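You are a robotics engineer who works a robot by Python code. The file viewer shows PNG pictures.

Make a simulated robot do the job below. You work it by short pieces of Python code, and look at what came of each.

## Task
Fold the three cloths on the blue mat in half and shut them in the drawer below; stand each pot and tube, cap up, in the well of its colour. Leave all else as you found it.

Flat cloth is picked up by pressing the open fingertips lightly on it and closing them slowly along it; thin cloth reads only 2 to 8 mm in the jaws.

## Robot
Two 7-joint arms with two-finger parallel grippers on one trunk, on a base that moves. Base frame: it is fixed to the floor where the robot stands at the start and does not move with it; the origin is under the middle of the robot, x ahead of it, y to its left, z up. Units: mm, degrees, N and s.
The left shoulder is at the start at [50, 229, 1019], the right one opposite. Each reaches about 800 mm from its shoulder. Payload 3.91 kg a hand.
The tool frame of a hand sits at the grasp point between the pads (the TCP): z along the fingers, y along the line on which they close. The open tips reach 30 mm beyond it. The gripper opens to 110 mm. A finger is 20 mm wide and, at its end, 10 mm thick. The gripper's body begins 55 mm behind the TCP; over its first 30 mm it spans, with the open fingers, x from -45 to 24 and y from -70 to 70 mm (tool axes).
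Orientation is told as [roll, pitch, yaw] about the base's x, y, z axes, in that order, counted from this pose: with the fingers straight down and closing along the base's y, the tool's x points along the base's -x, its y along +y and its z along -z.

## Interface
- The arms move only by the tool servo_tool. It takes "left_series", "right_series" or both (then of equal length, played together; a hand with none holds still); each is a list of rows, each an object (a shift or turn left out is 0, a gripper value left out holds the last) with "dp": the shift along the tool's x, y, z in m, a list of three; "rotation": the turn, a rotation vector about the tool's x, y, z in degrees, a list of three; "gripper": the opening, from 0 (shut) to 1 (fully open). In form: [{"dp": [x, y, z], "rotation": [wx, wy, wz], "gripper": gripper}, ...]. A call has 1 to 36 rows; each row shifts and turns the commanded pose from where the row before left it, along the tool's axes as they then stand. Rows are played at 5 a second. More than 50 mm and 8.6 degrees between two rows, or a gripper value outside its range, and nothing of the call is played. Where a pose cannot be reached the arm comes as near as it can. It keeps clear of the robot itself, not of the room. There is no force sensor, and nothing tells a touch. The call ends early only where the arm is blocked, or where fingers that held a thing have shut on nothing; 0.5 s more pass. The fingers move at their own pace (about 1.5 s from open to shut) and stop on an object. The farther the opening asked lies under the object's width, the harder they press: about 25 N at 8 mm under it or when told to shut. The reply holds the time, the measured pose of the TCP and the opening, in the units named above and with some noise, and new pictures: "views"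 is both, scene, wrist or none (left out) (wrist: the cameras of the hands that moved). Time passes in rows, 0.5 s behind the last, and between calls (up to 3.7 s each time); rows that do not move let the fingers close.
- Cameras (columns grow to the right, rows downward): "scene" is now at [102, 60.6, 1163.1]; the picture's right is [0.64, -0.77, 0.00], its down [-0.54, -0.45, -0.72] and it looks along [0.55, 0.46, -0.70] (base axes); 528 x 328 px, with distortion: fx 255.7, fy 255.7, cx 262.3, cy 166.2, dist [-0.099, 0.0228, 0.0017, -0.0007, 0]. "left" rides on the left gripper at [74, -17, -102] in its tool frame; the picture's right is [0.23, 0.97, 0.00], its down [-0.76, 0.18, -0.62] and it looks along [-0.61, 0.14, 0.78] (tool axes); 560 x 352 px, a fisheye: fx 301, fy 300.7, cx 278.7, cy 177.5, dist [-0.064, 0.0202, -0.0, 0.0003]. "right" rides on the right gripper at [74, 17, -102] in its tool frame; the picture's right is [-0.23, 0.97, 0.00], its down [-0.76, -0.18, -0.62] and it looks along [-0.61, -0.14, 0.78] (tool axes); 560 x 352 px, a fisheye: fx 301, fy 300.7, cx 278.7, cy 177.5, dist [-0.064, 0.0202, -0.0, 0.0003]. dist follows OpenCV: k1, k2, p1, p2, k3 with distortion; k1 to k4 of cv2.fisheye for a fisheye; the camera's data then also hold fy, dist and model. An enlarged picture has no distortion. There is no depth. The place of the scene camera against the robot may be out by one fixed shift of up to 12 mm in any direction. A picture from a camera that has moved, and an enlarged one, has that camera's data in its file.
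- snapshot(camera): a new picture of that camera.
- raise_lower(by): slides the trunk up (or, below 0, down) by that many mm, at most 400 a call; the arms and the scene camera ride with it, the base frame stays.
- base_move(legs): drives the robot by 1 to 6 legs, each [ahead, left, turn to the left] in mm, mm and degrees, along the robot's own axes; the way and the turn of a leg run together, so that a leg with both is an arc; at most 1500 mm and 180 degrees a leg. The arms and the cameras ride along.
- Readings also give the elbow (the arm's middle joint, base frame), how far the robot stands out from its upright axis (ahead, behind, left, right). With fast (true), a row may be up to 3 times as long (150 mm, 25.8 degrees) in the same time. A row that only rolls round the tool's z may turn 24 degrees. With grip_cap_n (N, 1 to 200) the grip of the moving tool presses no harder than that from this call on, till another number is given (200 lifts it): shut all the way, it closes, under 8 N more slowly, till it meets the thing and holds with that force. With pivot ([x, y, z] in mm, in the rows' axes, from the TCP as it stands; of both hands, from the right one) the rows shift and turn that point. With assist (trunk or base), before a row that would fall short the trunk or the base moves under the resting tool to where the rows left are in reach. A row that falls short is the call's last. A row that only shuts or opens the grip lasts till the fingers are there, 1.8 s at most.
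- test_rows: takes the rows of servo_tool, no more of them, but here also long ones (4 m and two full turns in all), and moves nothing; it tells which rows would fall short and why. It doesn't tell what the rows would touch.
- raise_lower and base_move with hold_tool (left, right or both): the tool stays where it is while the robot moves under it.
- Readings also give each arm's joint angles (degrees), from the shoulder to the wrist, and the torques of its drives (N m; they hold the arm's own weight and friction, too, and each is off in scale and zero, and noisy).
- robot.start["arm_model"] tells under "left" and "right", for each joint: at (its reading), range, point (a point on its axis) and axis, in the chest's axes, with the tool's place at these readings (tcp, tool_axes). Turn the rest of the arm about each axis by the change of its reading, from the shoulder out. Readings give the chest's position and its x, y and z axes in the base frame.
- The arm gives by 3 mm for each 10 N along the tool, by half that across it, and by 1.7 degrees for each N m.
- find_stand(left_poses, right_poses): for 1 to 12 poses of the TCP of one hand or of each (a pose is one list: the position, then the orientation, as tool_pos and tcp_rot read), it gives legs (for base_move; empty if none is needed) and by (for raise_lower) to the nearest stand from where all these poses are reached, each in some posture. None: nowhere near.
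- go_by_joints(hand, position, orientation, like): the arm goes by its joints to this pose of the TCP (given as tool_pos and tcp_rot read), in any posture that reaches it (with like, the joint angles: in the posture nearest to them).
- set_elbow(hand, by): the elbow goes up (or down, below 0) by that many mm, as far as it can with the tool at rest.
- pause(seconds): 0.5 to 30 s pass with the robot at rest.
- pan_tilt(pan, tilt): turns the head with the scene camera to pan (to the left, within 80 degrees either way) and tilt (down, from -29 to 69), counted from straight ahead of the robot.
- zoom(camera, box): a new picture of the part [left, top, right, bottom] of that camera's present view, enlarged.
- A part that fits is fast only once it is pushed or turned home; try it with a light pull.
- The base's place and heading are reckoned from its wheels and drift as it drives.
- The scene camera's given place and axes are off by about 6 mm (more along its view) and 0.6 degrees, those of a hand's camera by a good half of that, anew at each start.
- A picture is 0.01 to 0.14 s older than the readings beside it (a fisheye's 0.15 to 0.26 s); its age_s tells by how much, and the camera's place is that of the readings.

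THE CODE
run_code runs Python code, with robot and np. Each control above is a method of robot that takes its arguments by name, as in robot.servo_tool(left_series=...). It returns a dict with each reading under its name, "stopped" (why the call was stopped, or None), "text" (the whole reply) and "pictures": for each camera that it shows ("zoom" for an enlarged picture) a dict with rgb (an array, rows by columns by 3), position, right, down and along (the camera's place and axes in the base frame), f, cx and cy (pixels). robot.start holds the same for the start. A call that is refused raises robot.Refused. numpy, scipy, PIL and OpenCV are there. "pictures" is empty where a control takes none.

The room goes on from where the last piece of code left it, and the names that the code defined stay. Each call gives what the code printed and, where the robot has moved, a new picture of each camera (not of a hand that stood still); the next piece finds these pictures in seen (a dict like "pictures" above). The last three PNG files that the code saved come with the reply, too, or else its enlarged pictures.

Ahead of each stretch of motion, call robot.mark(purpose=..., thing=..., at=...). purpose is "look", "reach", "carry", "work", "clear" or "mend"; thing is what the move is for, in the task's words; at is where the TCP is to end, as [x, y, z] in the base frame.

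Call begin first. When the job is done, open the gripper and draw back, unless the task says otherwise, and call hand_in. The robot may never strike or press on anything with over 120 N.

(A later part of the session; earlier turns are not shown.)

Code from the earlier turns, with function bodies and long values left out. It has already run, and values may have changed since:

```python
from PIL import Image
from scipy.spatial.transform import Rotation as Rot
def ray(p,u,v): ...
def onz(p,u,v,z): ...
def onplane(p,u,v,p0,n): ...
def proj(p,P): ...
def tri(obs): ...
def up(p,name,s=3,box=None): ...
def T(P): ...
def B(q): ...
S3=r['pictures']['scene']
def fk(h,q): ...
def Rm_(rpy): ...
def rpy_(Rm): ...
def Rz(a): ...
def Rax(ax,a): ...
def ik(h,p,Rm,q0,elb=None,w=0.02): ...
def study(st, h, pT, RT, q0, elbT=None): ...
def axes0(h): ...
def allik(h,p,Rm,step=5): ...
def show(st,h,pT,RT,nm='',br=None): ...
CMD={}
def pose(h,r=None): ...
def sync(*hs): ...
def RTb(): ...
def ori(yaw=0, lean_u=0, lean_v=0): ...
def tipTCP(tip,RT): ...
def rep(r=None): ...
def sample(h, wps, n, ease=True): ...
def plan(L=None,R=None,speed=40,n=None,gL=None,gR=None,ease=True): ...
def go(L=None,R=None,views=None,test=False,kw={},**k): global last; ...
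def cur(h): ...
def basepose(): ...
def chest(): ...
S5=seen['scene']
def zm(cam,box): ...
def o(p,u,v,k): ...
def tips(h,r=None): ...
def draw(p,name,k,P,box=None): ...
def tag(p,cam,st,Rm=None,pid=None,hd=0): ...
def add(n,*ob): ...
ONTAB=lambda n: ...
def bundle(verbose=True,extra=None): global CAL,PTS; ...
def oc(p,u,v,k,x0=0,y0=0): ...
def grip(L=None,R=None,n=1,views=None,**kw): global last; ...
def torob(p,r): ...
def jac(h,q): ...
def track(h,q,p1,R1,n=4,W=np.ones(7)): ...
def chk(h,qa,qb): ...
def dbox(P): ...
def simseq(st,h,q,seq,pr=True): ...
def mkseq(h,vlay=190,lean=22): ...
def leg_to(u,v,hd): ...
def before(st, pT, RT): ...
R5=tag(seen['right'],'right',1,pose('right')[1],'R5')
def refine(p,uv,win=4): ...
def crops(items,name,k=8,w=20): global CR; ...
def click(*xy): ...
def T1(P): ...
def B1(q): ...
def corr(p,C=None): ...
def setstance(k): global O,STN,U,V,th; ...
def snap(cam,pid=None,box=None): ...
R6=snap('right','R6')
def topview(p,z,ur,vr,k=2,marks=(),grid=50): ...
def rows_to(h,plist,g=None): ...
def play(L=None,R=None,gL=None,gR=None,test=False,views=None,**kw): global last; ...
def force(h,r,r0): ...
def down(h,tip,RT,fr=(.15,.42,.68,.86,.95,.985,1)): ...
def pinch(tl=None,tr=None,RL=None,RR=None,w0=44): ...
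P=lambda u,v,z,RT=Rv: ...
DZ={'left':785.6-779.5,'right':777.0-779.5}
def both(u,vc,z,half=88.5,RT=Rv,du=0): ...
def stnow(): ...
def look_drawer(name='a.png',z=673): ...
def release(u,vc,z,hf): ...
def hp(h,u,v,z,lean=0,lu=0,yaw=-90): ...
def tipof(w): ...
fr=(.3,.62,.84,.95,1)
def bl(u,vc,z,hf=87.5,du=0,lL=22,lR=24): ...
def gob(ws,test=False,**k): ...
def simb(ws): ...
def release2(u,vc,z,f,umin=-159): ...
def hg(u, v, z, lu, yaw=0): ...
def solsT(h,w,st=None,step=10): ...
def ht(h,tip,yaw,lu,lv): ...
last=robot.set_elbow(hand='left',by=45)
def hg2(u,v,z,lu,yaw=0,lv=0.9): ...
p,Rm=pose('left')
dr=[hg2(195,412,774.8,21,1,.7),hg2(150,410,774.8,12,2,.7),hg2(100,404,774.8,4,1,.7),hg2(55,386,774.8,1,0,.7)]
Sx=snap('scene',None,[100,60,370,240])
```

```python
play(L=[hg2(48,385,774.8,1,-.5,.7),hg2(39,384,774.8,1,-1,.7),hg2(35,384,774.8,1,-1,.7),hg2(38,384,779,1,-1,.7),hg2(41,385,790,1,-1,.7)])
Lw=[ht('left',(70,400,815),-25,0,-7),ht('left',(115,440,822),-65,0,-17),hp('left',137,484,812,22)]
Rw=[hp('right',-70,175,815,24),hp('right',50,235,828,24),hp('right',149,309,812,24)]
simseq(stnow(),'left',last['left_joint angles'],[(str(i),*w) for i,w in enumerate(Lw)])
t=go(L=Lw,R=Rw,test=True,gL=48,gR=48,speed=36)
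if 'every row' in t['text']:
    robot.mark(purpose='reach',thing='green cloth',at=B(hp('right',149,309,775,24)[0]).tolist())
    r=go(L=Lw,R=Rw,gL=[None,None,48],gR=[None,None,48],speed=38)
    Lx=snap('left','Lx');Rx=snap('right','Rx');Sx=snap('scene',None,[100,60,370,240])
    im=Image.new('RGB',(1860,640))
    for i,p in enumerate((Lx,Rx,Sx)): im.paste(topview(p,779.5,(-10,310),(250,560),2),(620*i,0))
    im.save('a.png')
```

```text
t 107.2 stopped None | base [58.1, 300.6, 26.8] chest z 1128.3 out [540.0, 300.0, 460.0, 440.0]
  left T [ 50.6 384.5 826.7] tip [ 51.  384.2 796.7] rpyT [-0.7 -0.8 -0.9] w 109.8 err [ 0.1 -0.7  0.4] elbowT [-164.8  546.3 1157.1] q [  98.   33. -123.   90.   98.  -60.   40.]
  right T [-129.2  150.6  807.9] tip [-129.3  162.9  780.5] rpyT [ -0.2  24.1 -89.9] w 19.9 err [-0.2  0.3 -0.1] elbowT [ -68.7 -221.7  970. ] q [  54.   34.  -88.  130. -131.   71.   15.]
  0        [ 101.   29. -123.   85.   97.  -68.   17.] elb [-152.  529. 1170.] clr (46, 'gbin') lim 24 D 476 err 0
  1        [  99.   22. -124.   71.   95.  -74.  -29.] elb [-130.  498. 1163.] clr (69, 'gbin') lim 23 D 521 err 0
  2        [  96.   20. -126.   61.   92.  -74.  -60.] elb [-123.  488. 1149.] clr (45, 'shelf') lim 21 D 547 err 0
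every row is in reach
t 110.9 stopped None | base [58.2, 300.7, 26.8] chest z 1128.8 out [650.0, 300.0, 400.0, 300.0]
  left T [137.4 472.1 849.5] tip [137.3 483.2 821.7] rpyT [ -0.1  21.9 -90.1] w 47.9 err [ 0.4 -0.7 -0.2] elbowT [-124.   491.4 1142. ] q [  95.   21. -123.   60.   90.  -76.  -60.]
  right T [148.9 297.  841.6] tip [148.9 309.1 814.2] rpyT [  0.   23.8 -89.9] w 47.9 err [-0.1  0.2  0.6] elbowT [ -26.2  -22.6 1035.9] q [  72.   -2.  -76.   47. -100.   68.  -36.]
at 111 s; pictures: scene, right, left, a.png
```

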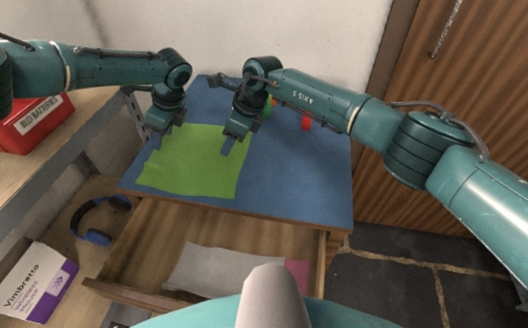

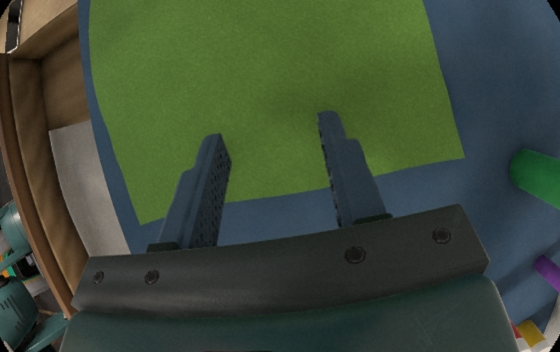

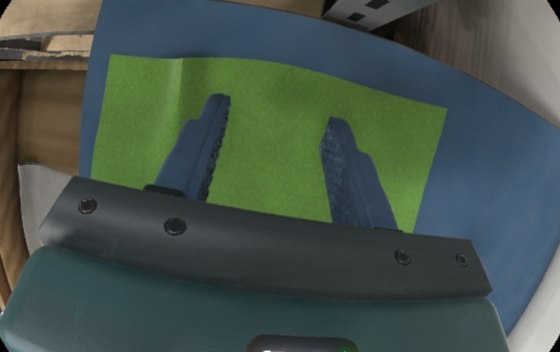

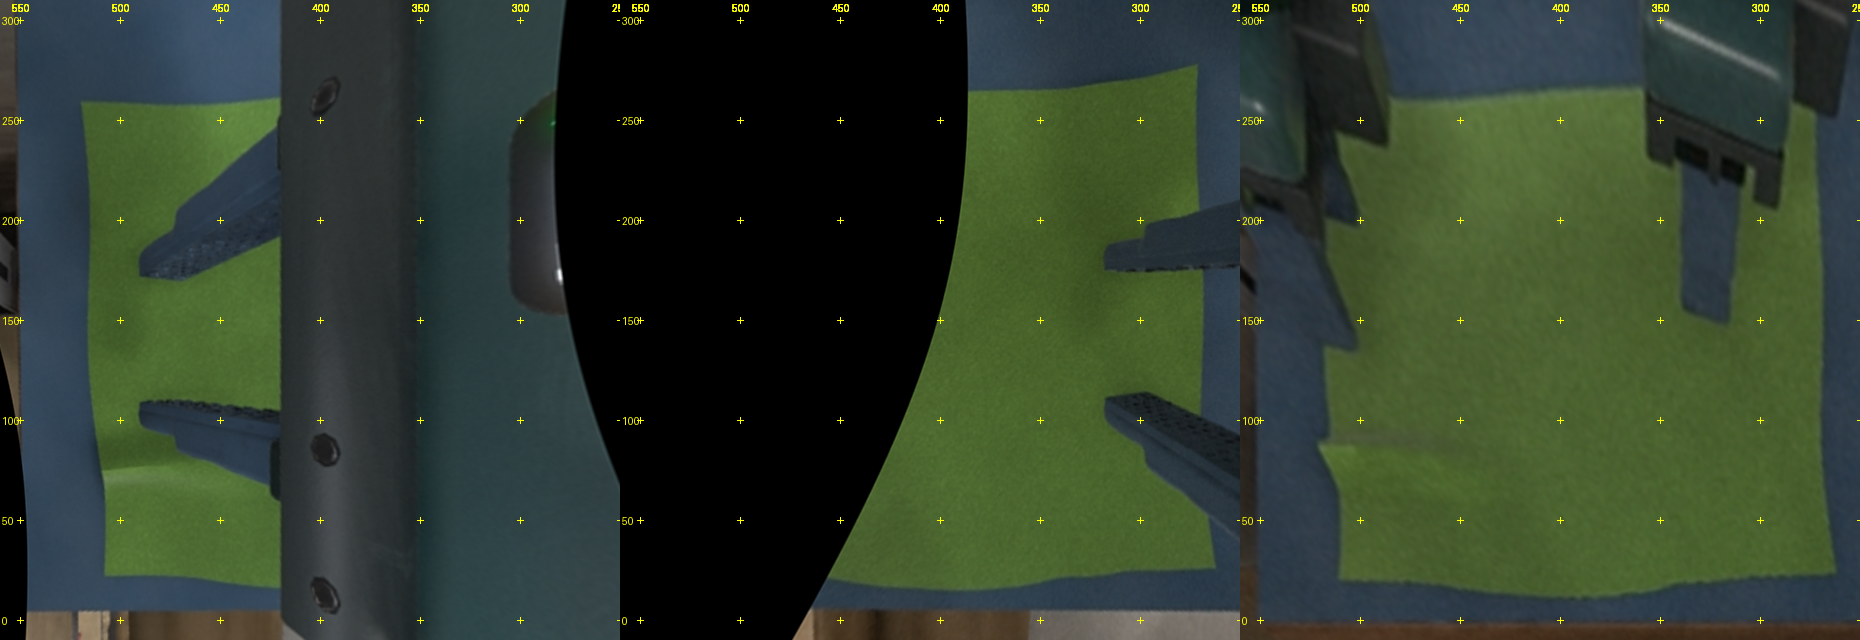

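```python
def hp2(h,u,v,z,lean,dy):
    RT=Rz(dy)@ori(-90,0,-lean);return (tipTCP((u,v,z+DZ[h]+10*abs(np.sin(np.radians(lean)))),RT),RT)
r0=last
wl=hp2('left',135.3,483,774.5,22,3.5);wr=hp2('right',147,305,774.2,24,3.5)
play(L=down('left',tipof(wl),wl[1],fr),R=down('right',tipof(wr),wr[1],fr))
ez=[(pose(h)[0]-CMD[h][0])[2] for h in('left','right')];print(ez)
if min(ez)>3.5 and max(ez)<7:
    robot.mark(purpose='work',thing='green cloth',at=B(wr[0]).tolist())
    r=pinch(tipof(wl),tipof(wr),wl[1],wr[1],48)
up(snap('scene',None,[110,100,270,210]),'a.png',2)
```

```text
t 112.2 stopped None | base [58.1, 300.6, 26.8] chest z 1129.1 out [650.0, 300.0, 380.0, 300.0]
  left T [136.2 471.1 816.6] tip [135.5 482.4 788.8] rpyT [  0.1  22.  -86.3] w 47.9 err [ 0.2 -0.6  4.4] elbowT [-119.   480.4 1118.1] q [  90.   19. -122.   55.   89.  -74.  -58.]
  right T [147.4 293.1 807.7] tip [146.8 305.4 780.4] rpyT [  0.2  24.3 -86.5] w 47.9 err [-0.3  0.3  4.5] elbowT [ -33.8  -16.4 1021.9] q [ 69.  -3. -76.  42. -98.  65. -43.]
[np.float64(4.438418428837281), np.float64(4.526269839963902)]
t 121.6 stopped None | base [58.1, 300.7, 26.8] chest z 1128.8 out [650.0, 300.0, 380.0, 300.0]
  left T [136.6 470.9 816.5] tip [135.9 482.2 788.7] rpyT [ -0.1  22.1 -86.7] w 1.9 err [ 0.6 -0.9  4.3] elbowT [-119.   480.5 1117. ] q [  90.   19. -122.   55.   89.  -75.  -58.]
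  right T [146.  293.7 807.9] tip [145.3 306.  780.6] rpyT [  0.3  24.3 -86.1] w 6.5 err [-1.7  0.9  4.7] elbowT [ -34.1  -17.2 1021.2] q [ 69.  -3. -77.  42. -98.  65. -43.]
at 122 s; pictures: scene, right, left, a.png
```

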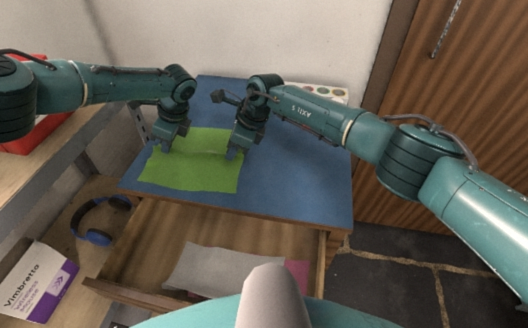

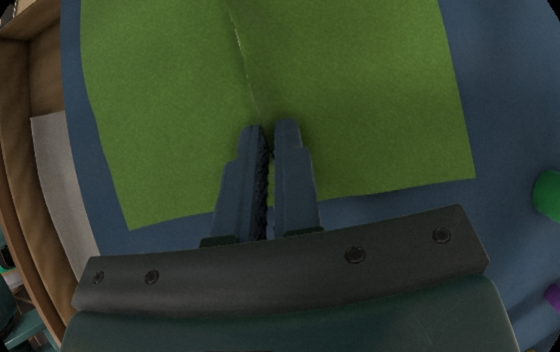

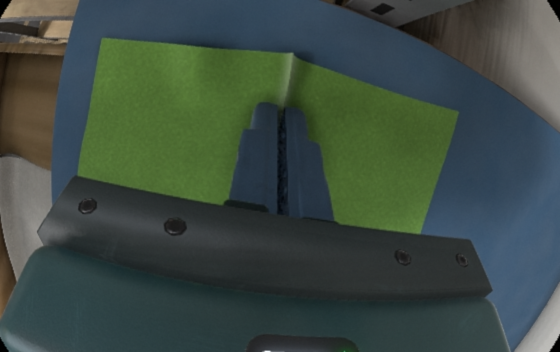

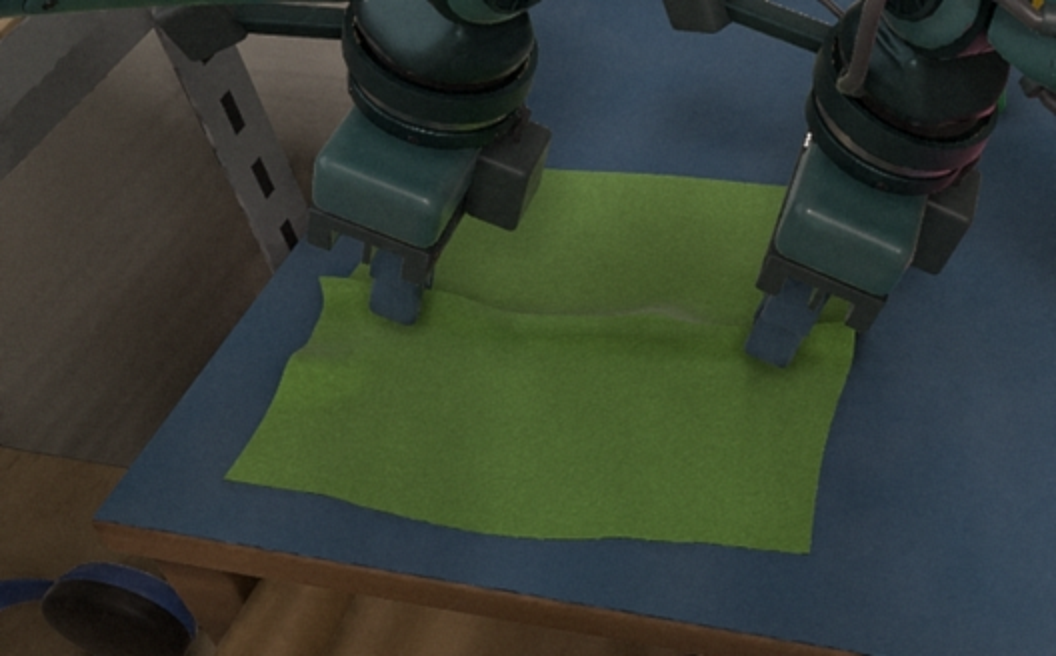

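```python
Zd=snap('scene',None,[140,225,330,328]);up(Zd,'b.png',2)
VN=253;HN=90
def bl2(u,vc,z,hf,dy):
    d=Rz(dy)@np.array([0,hf,0.]);return hp2('left',u+d[0],vc+d[1],z,22,dy),hp2('right',u-d[0],vc-d[1],z,24,dy)
blg=lambda u,vc,z:bl(u,vc,z,HN)
w1=[bl2(140,393,815,89.2,3.6),bl2(124,382,885,89.7,2),blg(70,322,908)]
w2=[blg(-10,263,908),blg(-34,VN,902)]
robot.mark(purpose='carry',thing='green cloth',at=B(blg(-137,VN,694)[1][0]).tolist())
r=gob(w1+w2,speed=19)
up(snap('scene',None,[130,130,340,270]),'a.png',2)
```

```text
t 126.0 stopped None | base [58.2, 300.7, 26.8] chest z 1129.6 out [460.0, 300.0, 410.0, 460.0]
  left T [-33.6 330.8 940.3] tip [-33.6 342.1 912.5] rpyT [  0.1  22.1 -90.1] w 1.9 err [ 0.4 -0.9  0.6] elbowT [-155.7  508.6 1232.1] q [ 113.   26. -118.  112.   95.  -87.  -20.]
  right T [-35.1 151.2 930.7] tip [-35.1 163.4 903.3] rpyT [  0.   24.1 -90.1] w 1.9 err [-1.1  0.4 -0.3] elbowT [ -33.7 -222.1 1049.1] q [  71.   36.  -75.  122. -103.   77.    4.]
at 126 s; pictures: scene, right, left, b.png, a.png
```

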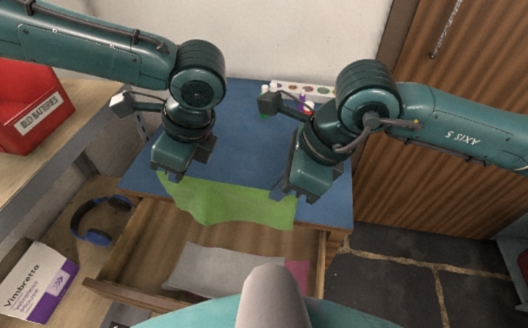

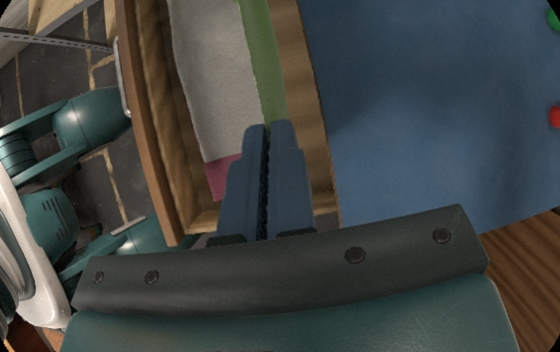

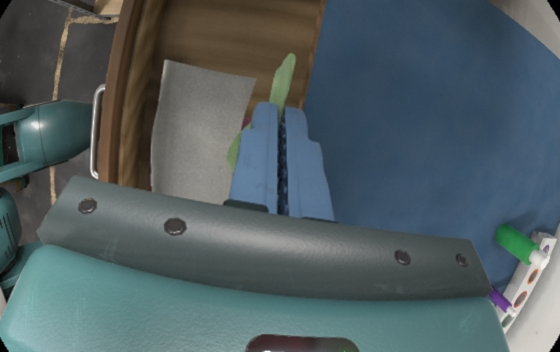

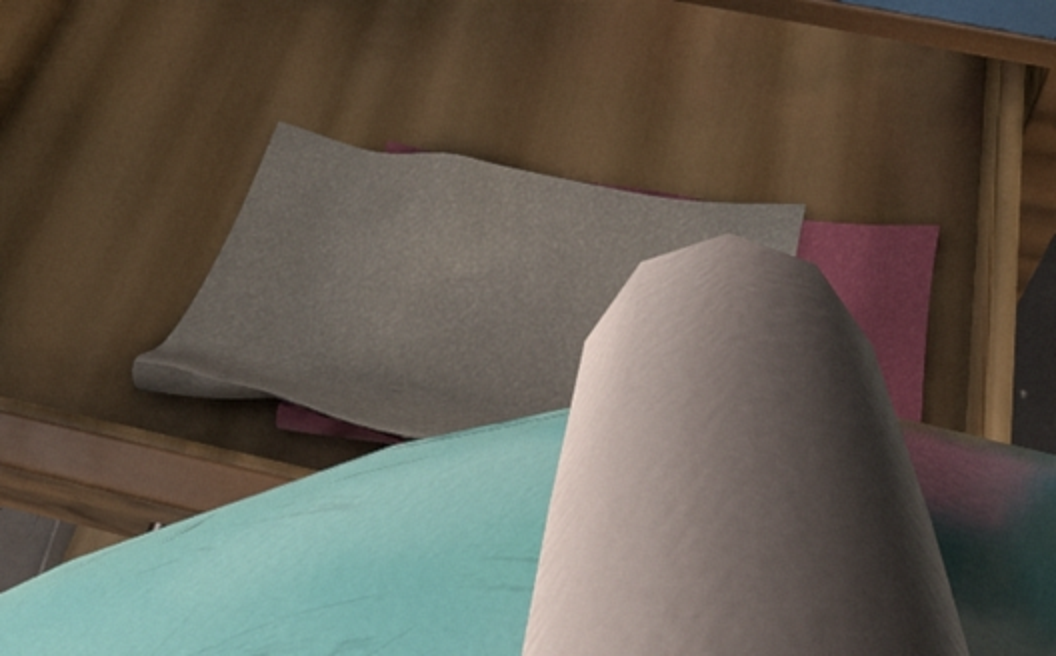

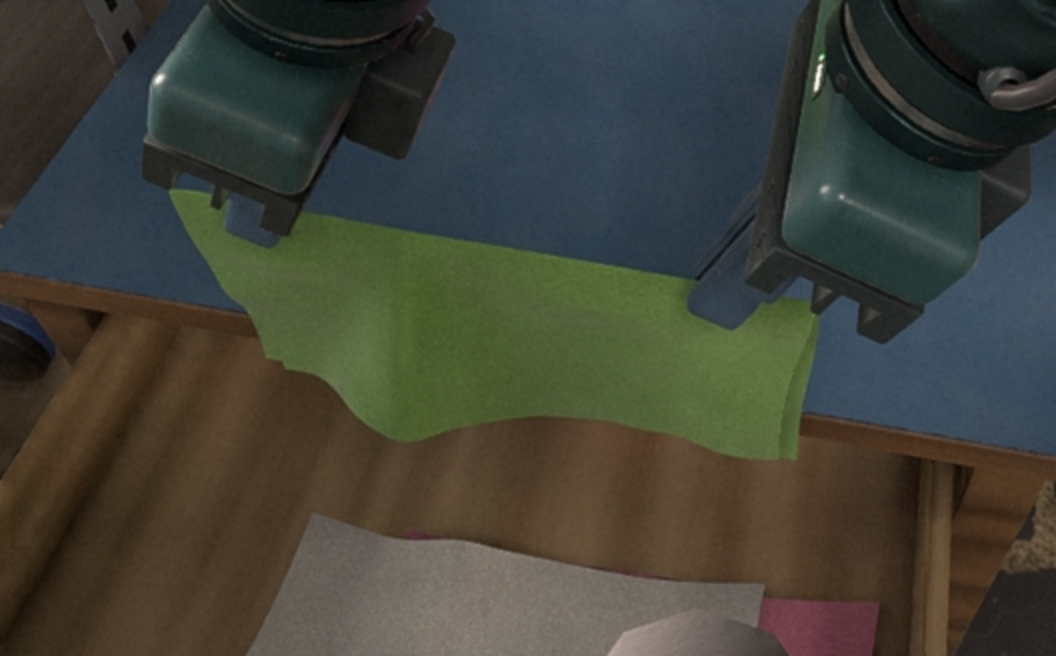

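```python
w3=[blg(-33,VN,850),blg(-17,VN,798)]
w4=[blg(-40,VN,784),blg(-64,VN,773),blg(-89,VN,754),blg(-113,VN,726),blg(-135,VN,694)]
r=gob(w3,speed=18)
r=gob(w4,speed=16)
_=look_drawer(z=680)
up(snap('left','Lx',[200,0,440,230]),'b.png',1);up(snap('right','Rx',[200,0,440,230]),'c.png',1)
```

```text
t 128.9 stopped None | base [58.1, 300.7, 26.8] chest z 1129.1 out [480.0, 300.0, 390.0, 450.0]
  left T [-16.6 331.2 835.6] tip [-16.6 342.5 807.8] rpyT [  0.   22.2 -89.9] w 1.9 err [ 0.4 -0.6 -0.1] elbowT [-126.6  489.9 1170.9] q [ 100.   21. -125.  104.   85.  -79.  -18.]
  right T [-17.6 151.  827. ] tip [-17.6 163.2 799.6] rpyT [ -0.   24.  -89.9] w 1.9 err [-0.6  0.2  0. ] elbowT [ -52.2 -225.2 1003.1] q [  61.   36.  -82.  114. -114.   67.   -4.]
t 132.1 stopped None | base [58.1, 300.7, 26.8] chest z 1129.1 out [400.0, 300.0, 420.0, 440.0]
  left T [-134.8  331.   731.7] tip [-134.8  342.4  703.9] rpyT [ -0.   22.3 -89.9] w 1.9 err [ 0.2 -0.8  0. ] elbowT [-144.2  512.6 1068.8] q [  80.   26. -127.  117.   61.  -82.    2.]
  right T [-135.1  151.   722.8] tip [-135.1  163.3  695.4] rpyT [ -0.1  24.1 -90.2] w 1.9 err [-0.1  0.2 -0.2] elbowT [ -99.1 -222.2  933. ] q [  44.   33.  -92.  119. -142.   62.   11.]
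at 132 s; pictures: scene, right, left, a.png, b.png, c.png
```

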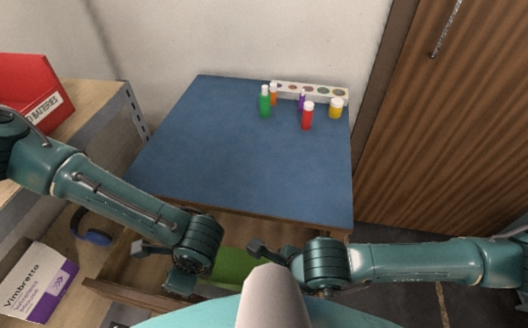

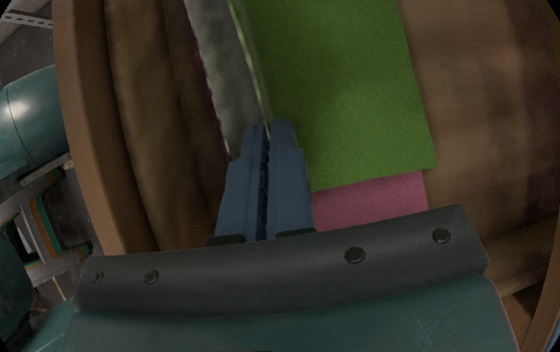

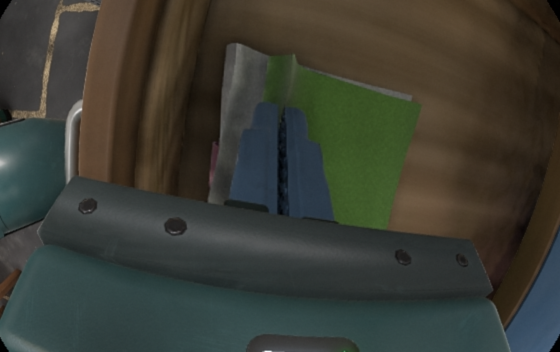

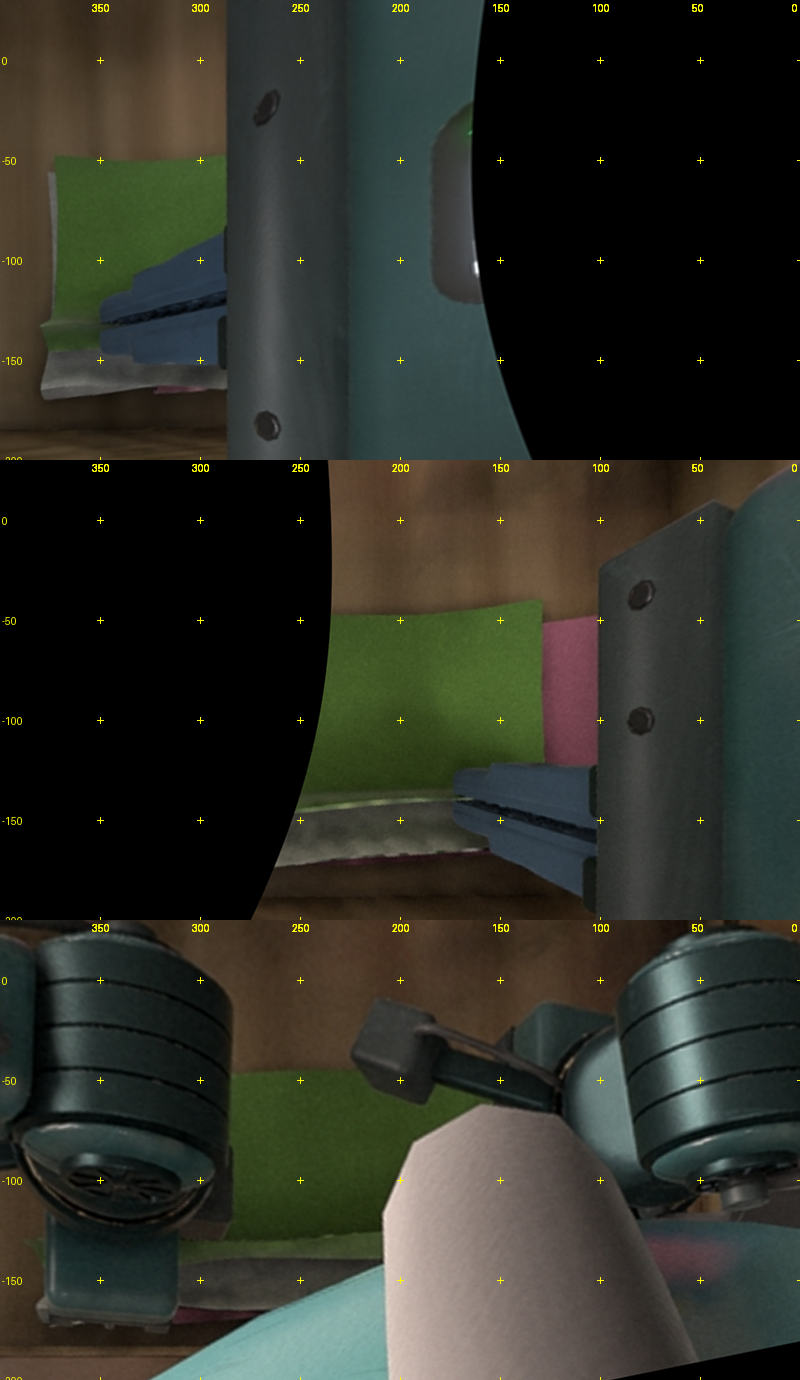

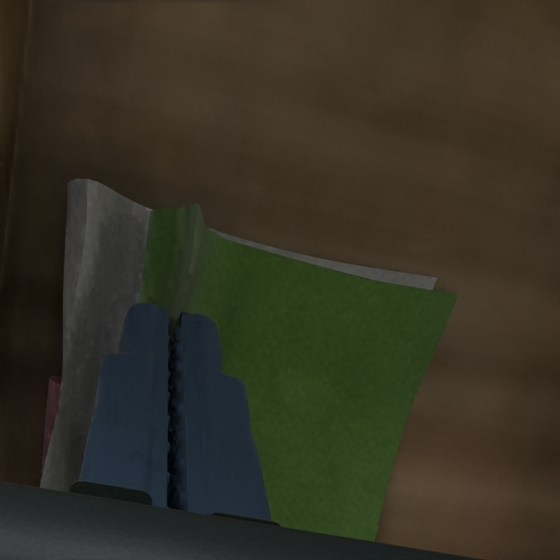

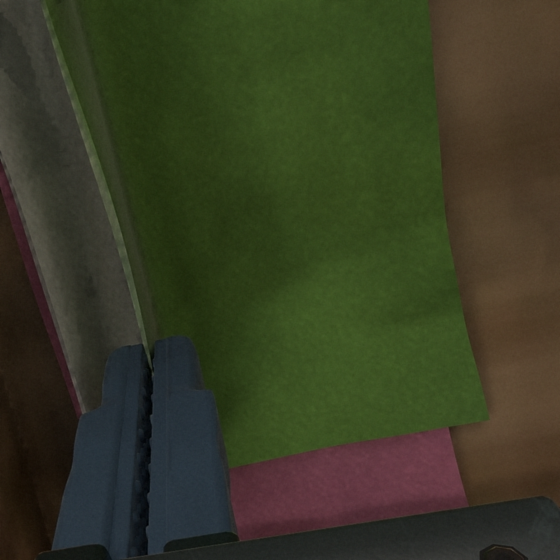

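```python
robot.mark(purpose='clear',thing='green cloth',at=B(blg(-129,VN,784)[1][0]).tolist())
r=release2(-135,VN,694,blg)
_=look_drawer(z=680)
up(snap('left','Lx',[180,0,420,200]),'b.png',2);up(snap('right','Rx',[180,0,420,230]),'c.png',2)
```

```text
t 134.9 stopped None | base [58.2, 300.7, 26.8] chest z 1128.9 out [390.0, 300.0, 440.0, 440.0]
  left T [-129.4  330.4  820.9] tip [-129.3  341.5  793. ] rpyT [  0.1  21.7 -90. ] w 19.9 err [-0.4 -1.4 -0.8] elbowT [-151.7  533.3 1120.9] q [  90.   30. -119.  127.   72.  -89.   -1.]
  right T [-129.5  150.5  813.1] tip [-129.5  162.7  785.7] rpyT [ -0.1  24.1 -90.3] w 19.9 err [-0.5 -0.3  0.1] elbowT [ -72.7 -221.2  964.9] q [  52.   34.  -86.  130. -131.   73.   15.]
at 135 s; pictures: scene, right, left, a.png, b.png, c.png
```

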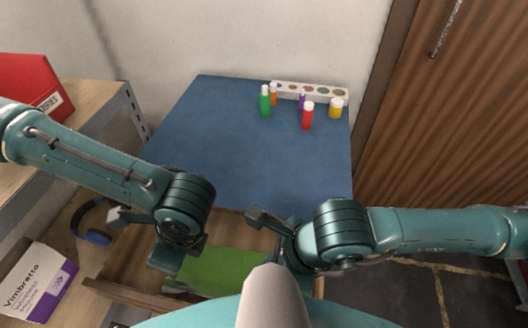

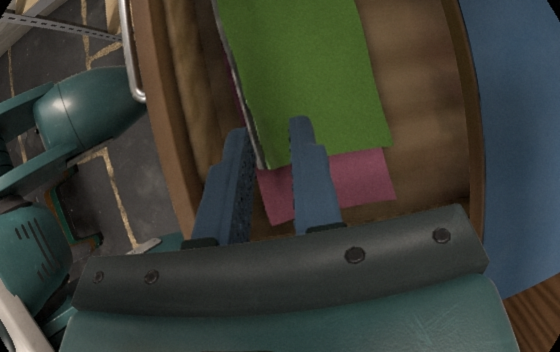

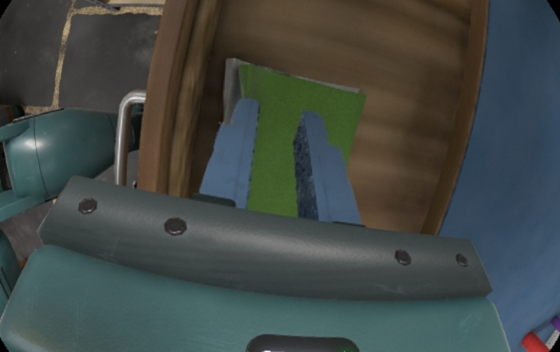

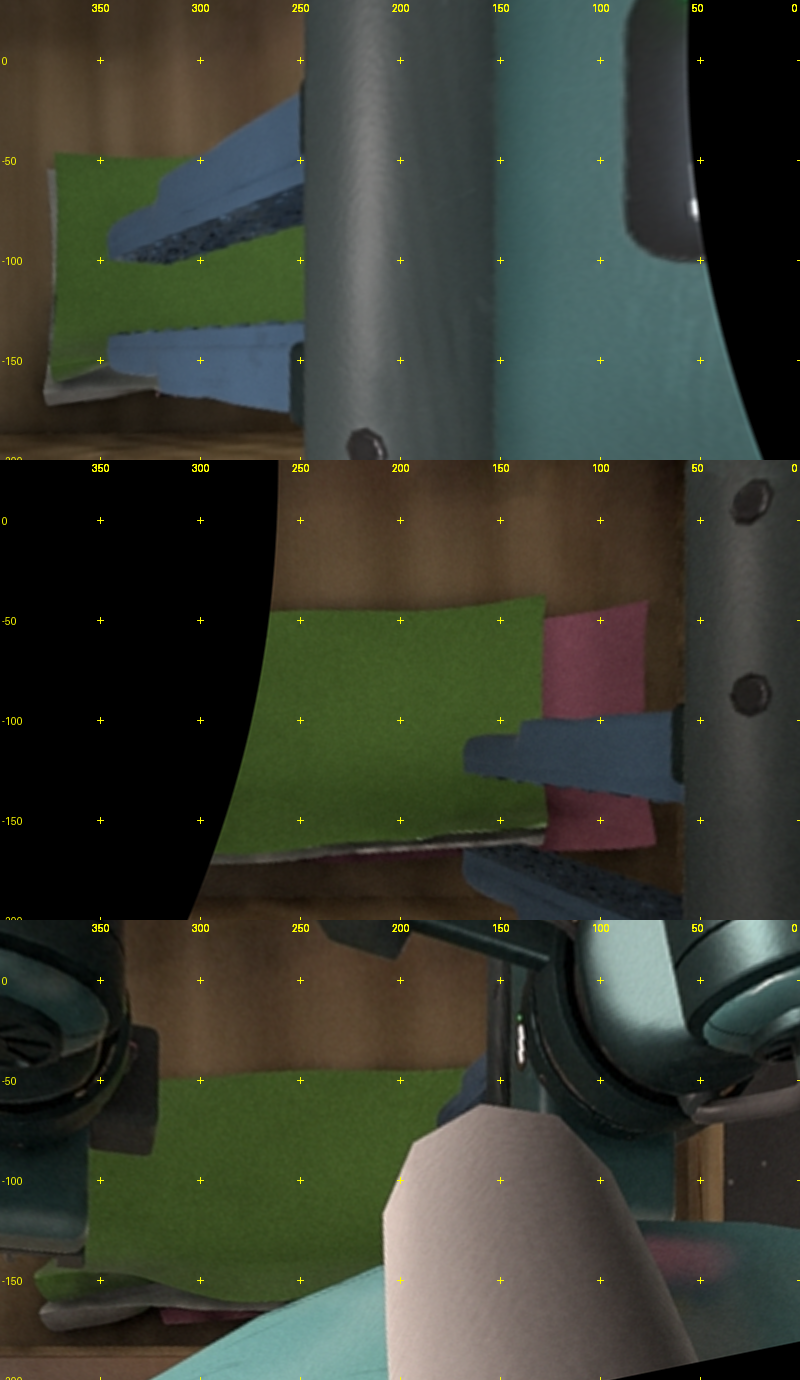

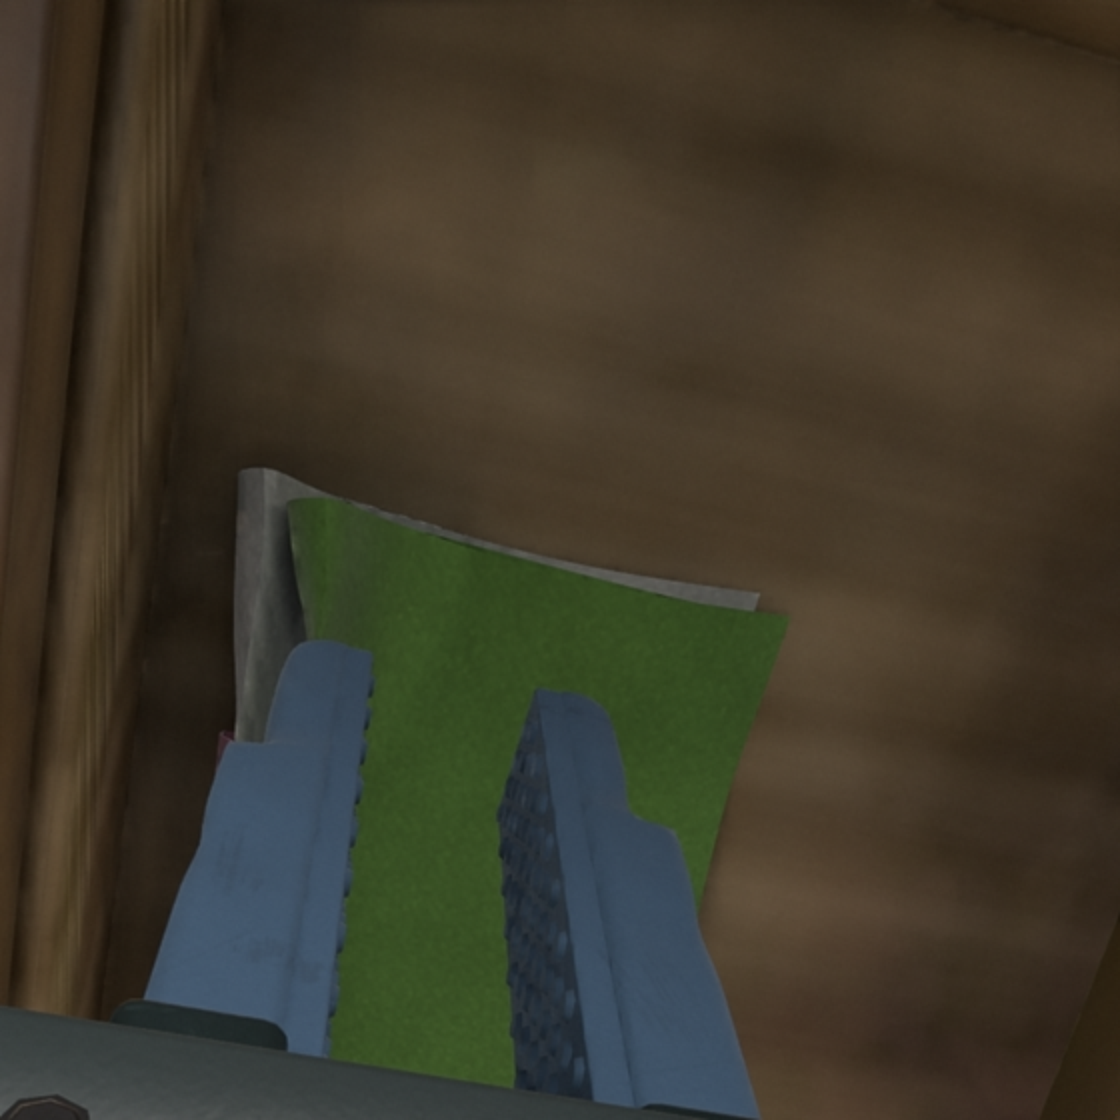

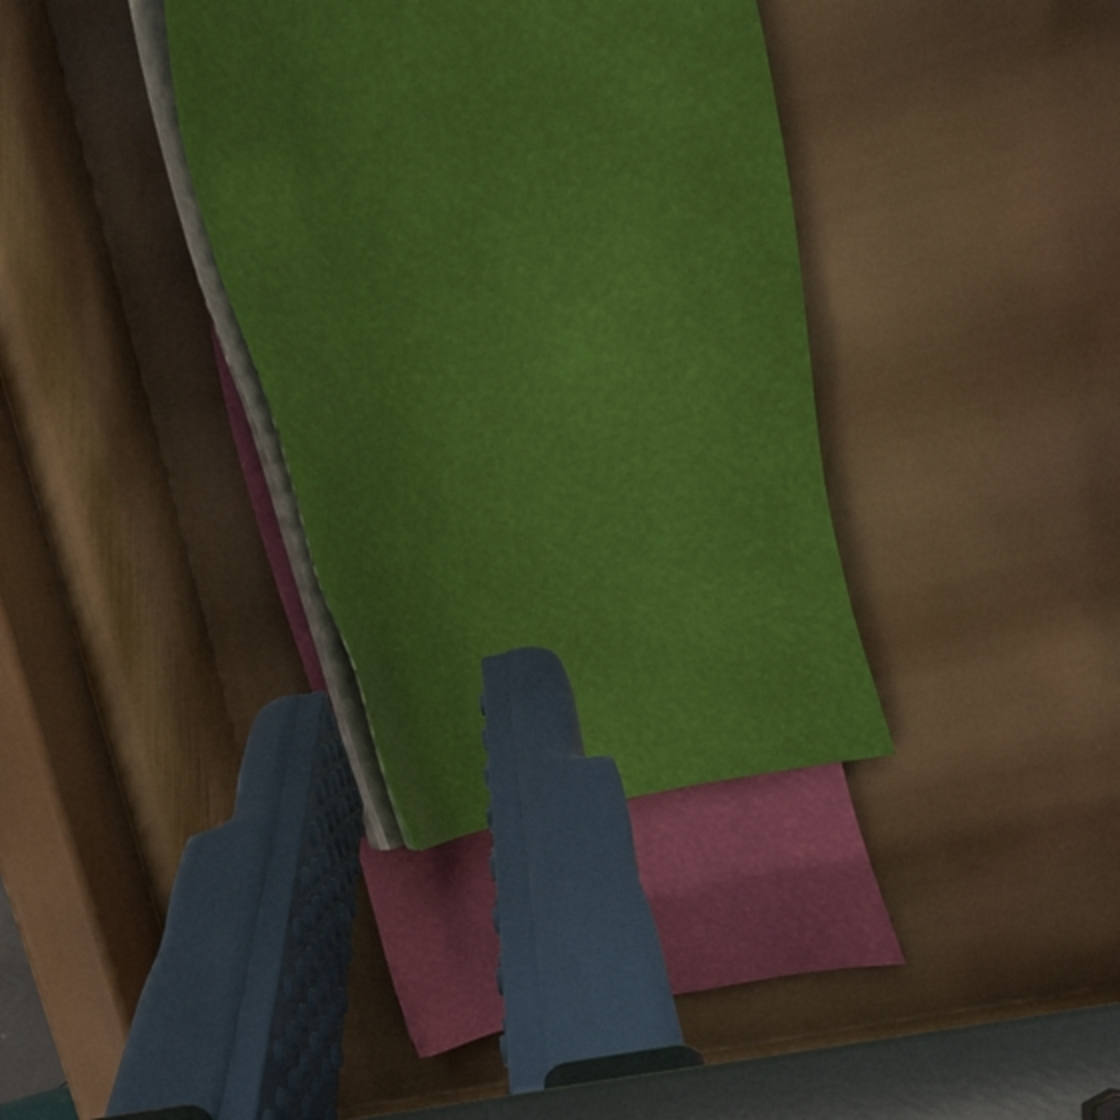

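```python
Zd=snap('scene',None,[150,255,250,315]);up(Zd,'a.png',2)
Zl=snap('left','Lx',[190,30,290,130]);up(Zl,'b.png',1)
```

```text
at 135 s; pictures: a.png, b.png
```

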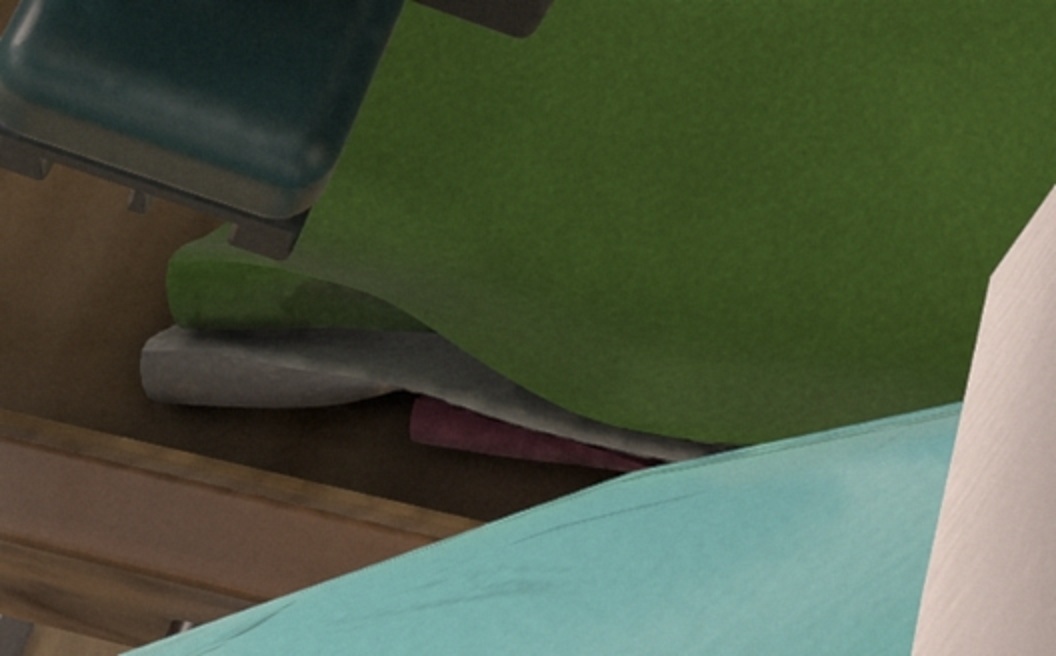

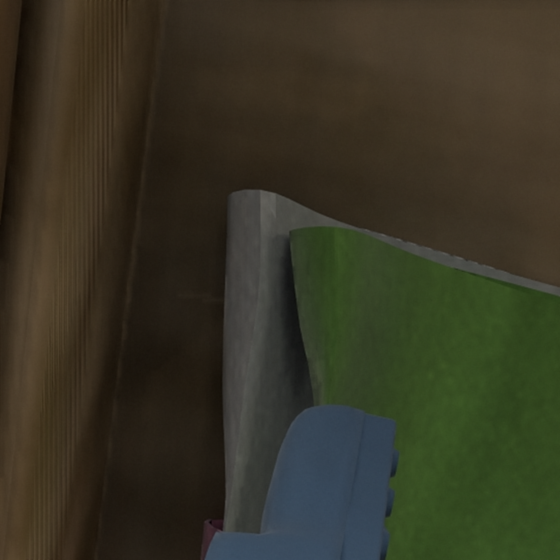

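```python
for a,b in [((172,258),(325,227)),((143,345),(262,191)),((412,400),(215,520))]:
    X,e=tri([o(corr(Zd),*a,2),(corr(Zl),*b)]);print(T1(X),e)
for z in(690,700,710): print(z,T1(onz(*o(corr(Zd),300,268,2),z)),T1(onz(corr(Zl),318,385,z)))
```

```text
[-153.9  372.8  701.7] [0.2, 0.2]
[-166.4  377.9  683.8] [0.7, 0.7]
[-165.1  321.2  678. ] [0.7, 0.7]
690 [-147.5  350.3  690. ] [-151.3  348.9  690. ]
700 [-149.9  346.4  700. ] [-151.   349.2  700. ]
710 [-152.3  342.5  710. ] [-150.7  349.4  710. ]
at 135 s; pictures: none, as the robot has not moved
```

```python
pat=[hp('left',-130,346,765,22),hp('left',-133,352,735,22),hp('left',-139,355,712,22),hp('left',-148,355,700,22),hp('left',-156,355,691,22),hp('left',-160,355,686,22),hp('left',-160,355,686,22),hp('left',-160,353,697,22),hp('left',-155,345,730,22),hp('left',-146,335,770,22),hp('left',-140,325,795,22)]
simseq(stnow(),'left',last['left_joint angles'],[(str(i),*w) for i,w in enumerate(pat) if i in(2,5,8,10)])
robot.mark(purpose='work',thing='green cloth',at=B(pat[5][0]).tolist())
play(L=pat,gL=[0]+[None]*10)
_=look_drawer(z=680)
Zd=snap('scene',None,[150,255,250,315]);up(Zd,'b.png',2)
X,e=tri([o(corr(S3),757,146,2),(corr(S5),366,104)]);print('bench corner',T1(X),e)
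up(S5,'c.png',3,(330,60,528,260))
```

```text
2        [  82.   30. -126.  121.   61.  -83.    0.] elb [-154.  530. 1080.] clr (22, 'gbin') lim 18 D 336 err 0
  5        [  78.   29. -129.  121.   56.  -82.    4.] elb [-157.  527. 1060.] clr (22, 'gbin') lim 18 D 337 err 0
  8        [  83.   29. -125.  126.   62.  -86.    4.] elb [-152.  528. 1084.] clr (24, 'gbin') lim 18 D 315 err 0
  10       [  90.   28. -117.  129.   74.  -91.    3.] elb [-143.  521. 1121.] clr (28, 'gbin') lim 15 D 301 err 0
t 137.6 stopped None | base [58.1, 300.6, 26.8] chest z 1130.2 out [390.0, 300.0, 420.0, 440.0]
  left T [-140.4  312.6  832.6] tip [-140.4  323.9  804.8] rpyT [  0.  22. -90.] w 0.0 err [-0.4 -1.1 -0.1] elbowT [-144.7  522.1 1116. ] q [  89.   28. -116.  128.   73.  -92.    3.]
  right T [-129.5  150.5  812.8] tip [-129.5  162.7  785.4] rpyT [ -0.1  24.1 -90.3] w 19.9 err [-0.5 -0.3 -0.2] elbowT [ -74.3 -221.9  965.1] q [  52.   34.  -86.  130. -132.   73.   15.]
bench corner [ 150.6 -693.6  791.9] [2.6, 2.6]
at 138 s; pictures: scene, left, a.png, b.png, c.png
```

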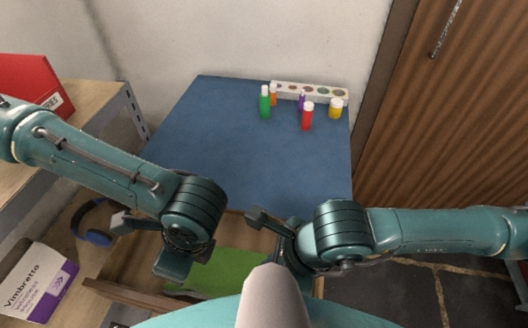

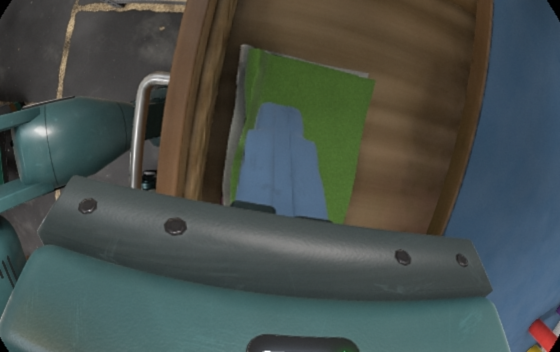

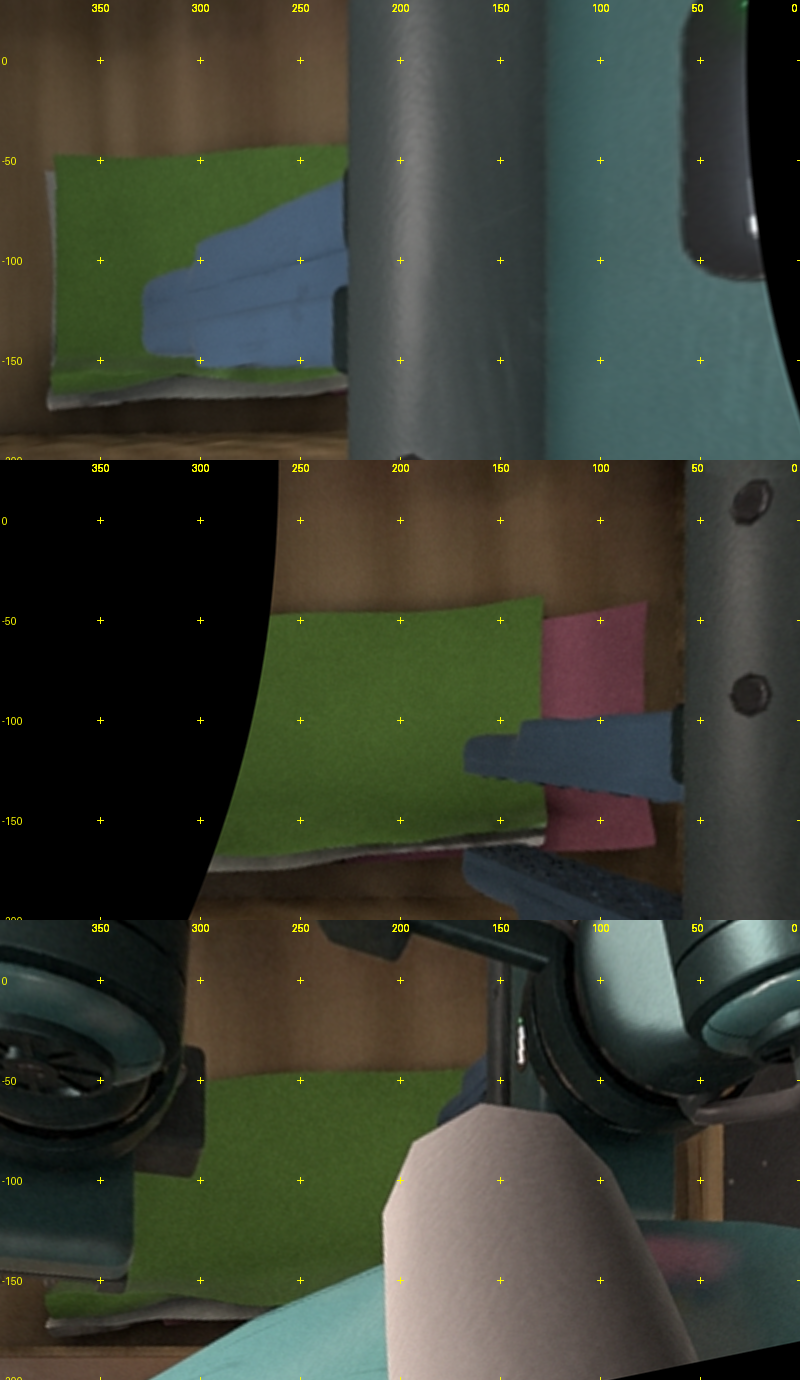

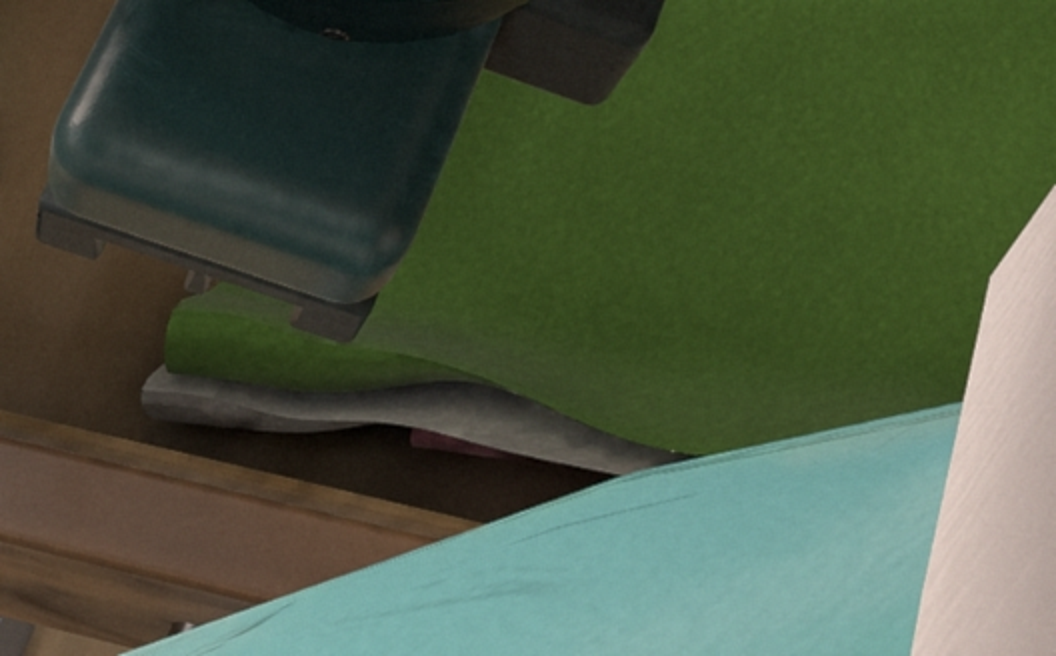

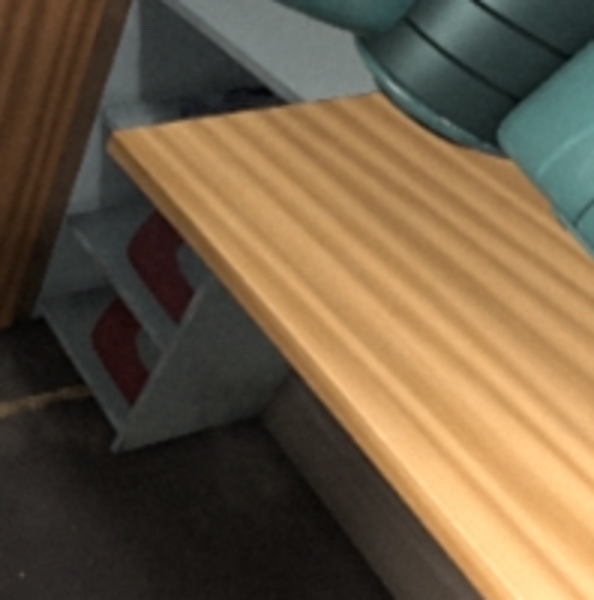

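```python
for uv in[(60,193),(87,203),(30,230)]: print('chair foot',T1(onz(corr(R5),*uv,0)))
for uv in[(73,205),(48,212)]: print('chair foot R6',T1(onz(corr(R6),*uv,0)))
print('stools',T1(onz(corr(R5),35,68,0)),T1(onz(corr(R5),35,133,0)))
print(leg_to(-440,-300,15))
```

```text
chair foot [-1375.5  -531.1     0. ]
chair foot [-1206.6  -629.8     0. ]
chair foot [-2035.2  -801.3     0. ]
chair foot R6 [-1189.4  -575.6     0. ]
chair foot R6 [-1481.   -587.1     0. ]
stools [-1078.1   146.6     0. ] [-1288.9  -144.7    -0. ]
[-126.36363617721172, -385.91973791891473, 3.9680912098222088]
at 138 s; pictures: none, as the robot has not moved
```

```python
robot.mark(purpose='reach',thing='drawer',at=B((-190,-80,833)).tolist())
last=robot.base_move(legs=[leg_to(-440,-300,15)]);sync();rep();print(stnow())
STN=3
```

```text
t 141.4 stopped None | base [129.6, -95.7, 30.6] chest z 1130.3 out [400.0, 300.0, 420.0, 440.0]
  left T [-192.9  -77.2  831.8] tip [-193.7  -65.9  804. ] rpyT [  0.   22.  -86.1] w 0.0 err [0. 0. 0.] elbowT [-210.2  131.2 1116. ] q [  89.   28. -116.  128.   73.  -92.    3.]
  right T [-170.7 -238.   812.8] tip [-171.5 -225.7  785.4] rpyT [ -0.1  24.1 -86.4] w 19.9 err [0. 0. 0.] elbowT [ -89.9 -605.3  965.1] q [  52.   34.  -86.  130. -132.   73.   15.]
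(np.float64(-440.4434443620617), np.float64(-299.1460015810348), np.float64(14.748580814450602), np.float64(1130.3))
at 141 s; pictures: scene, right, left
```

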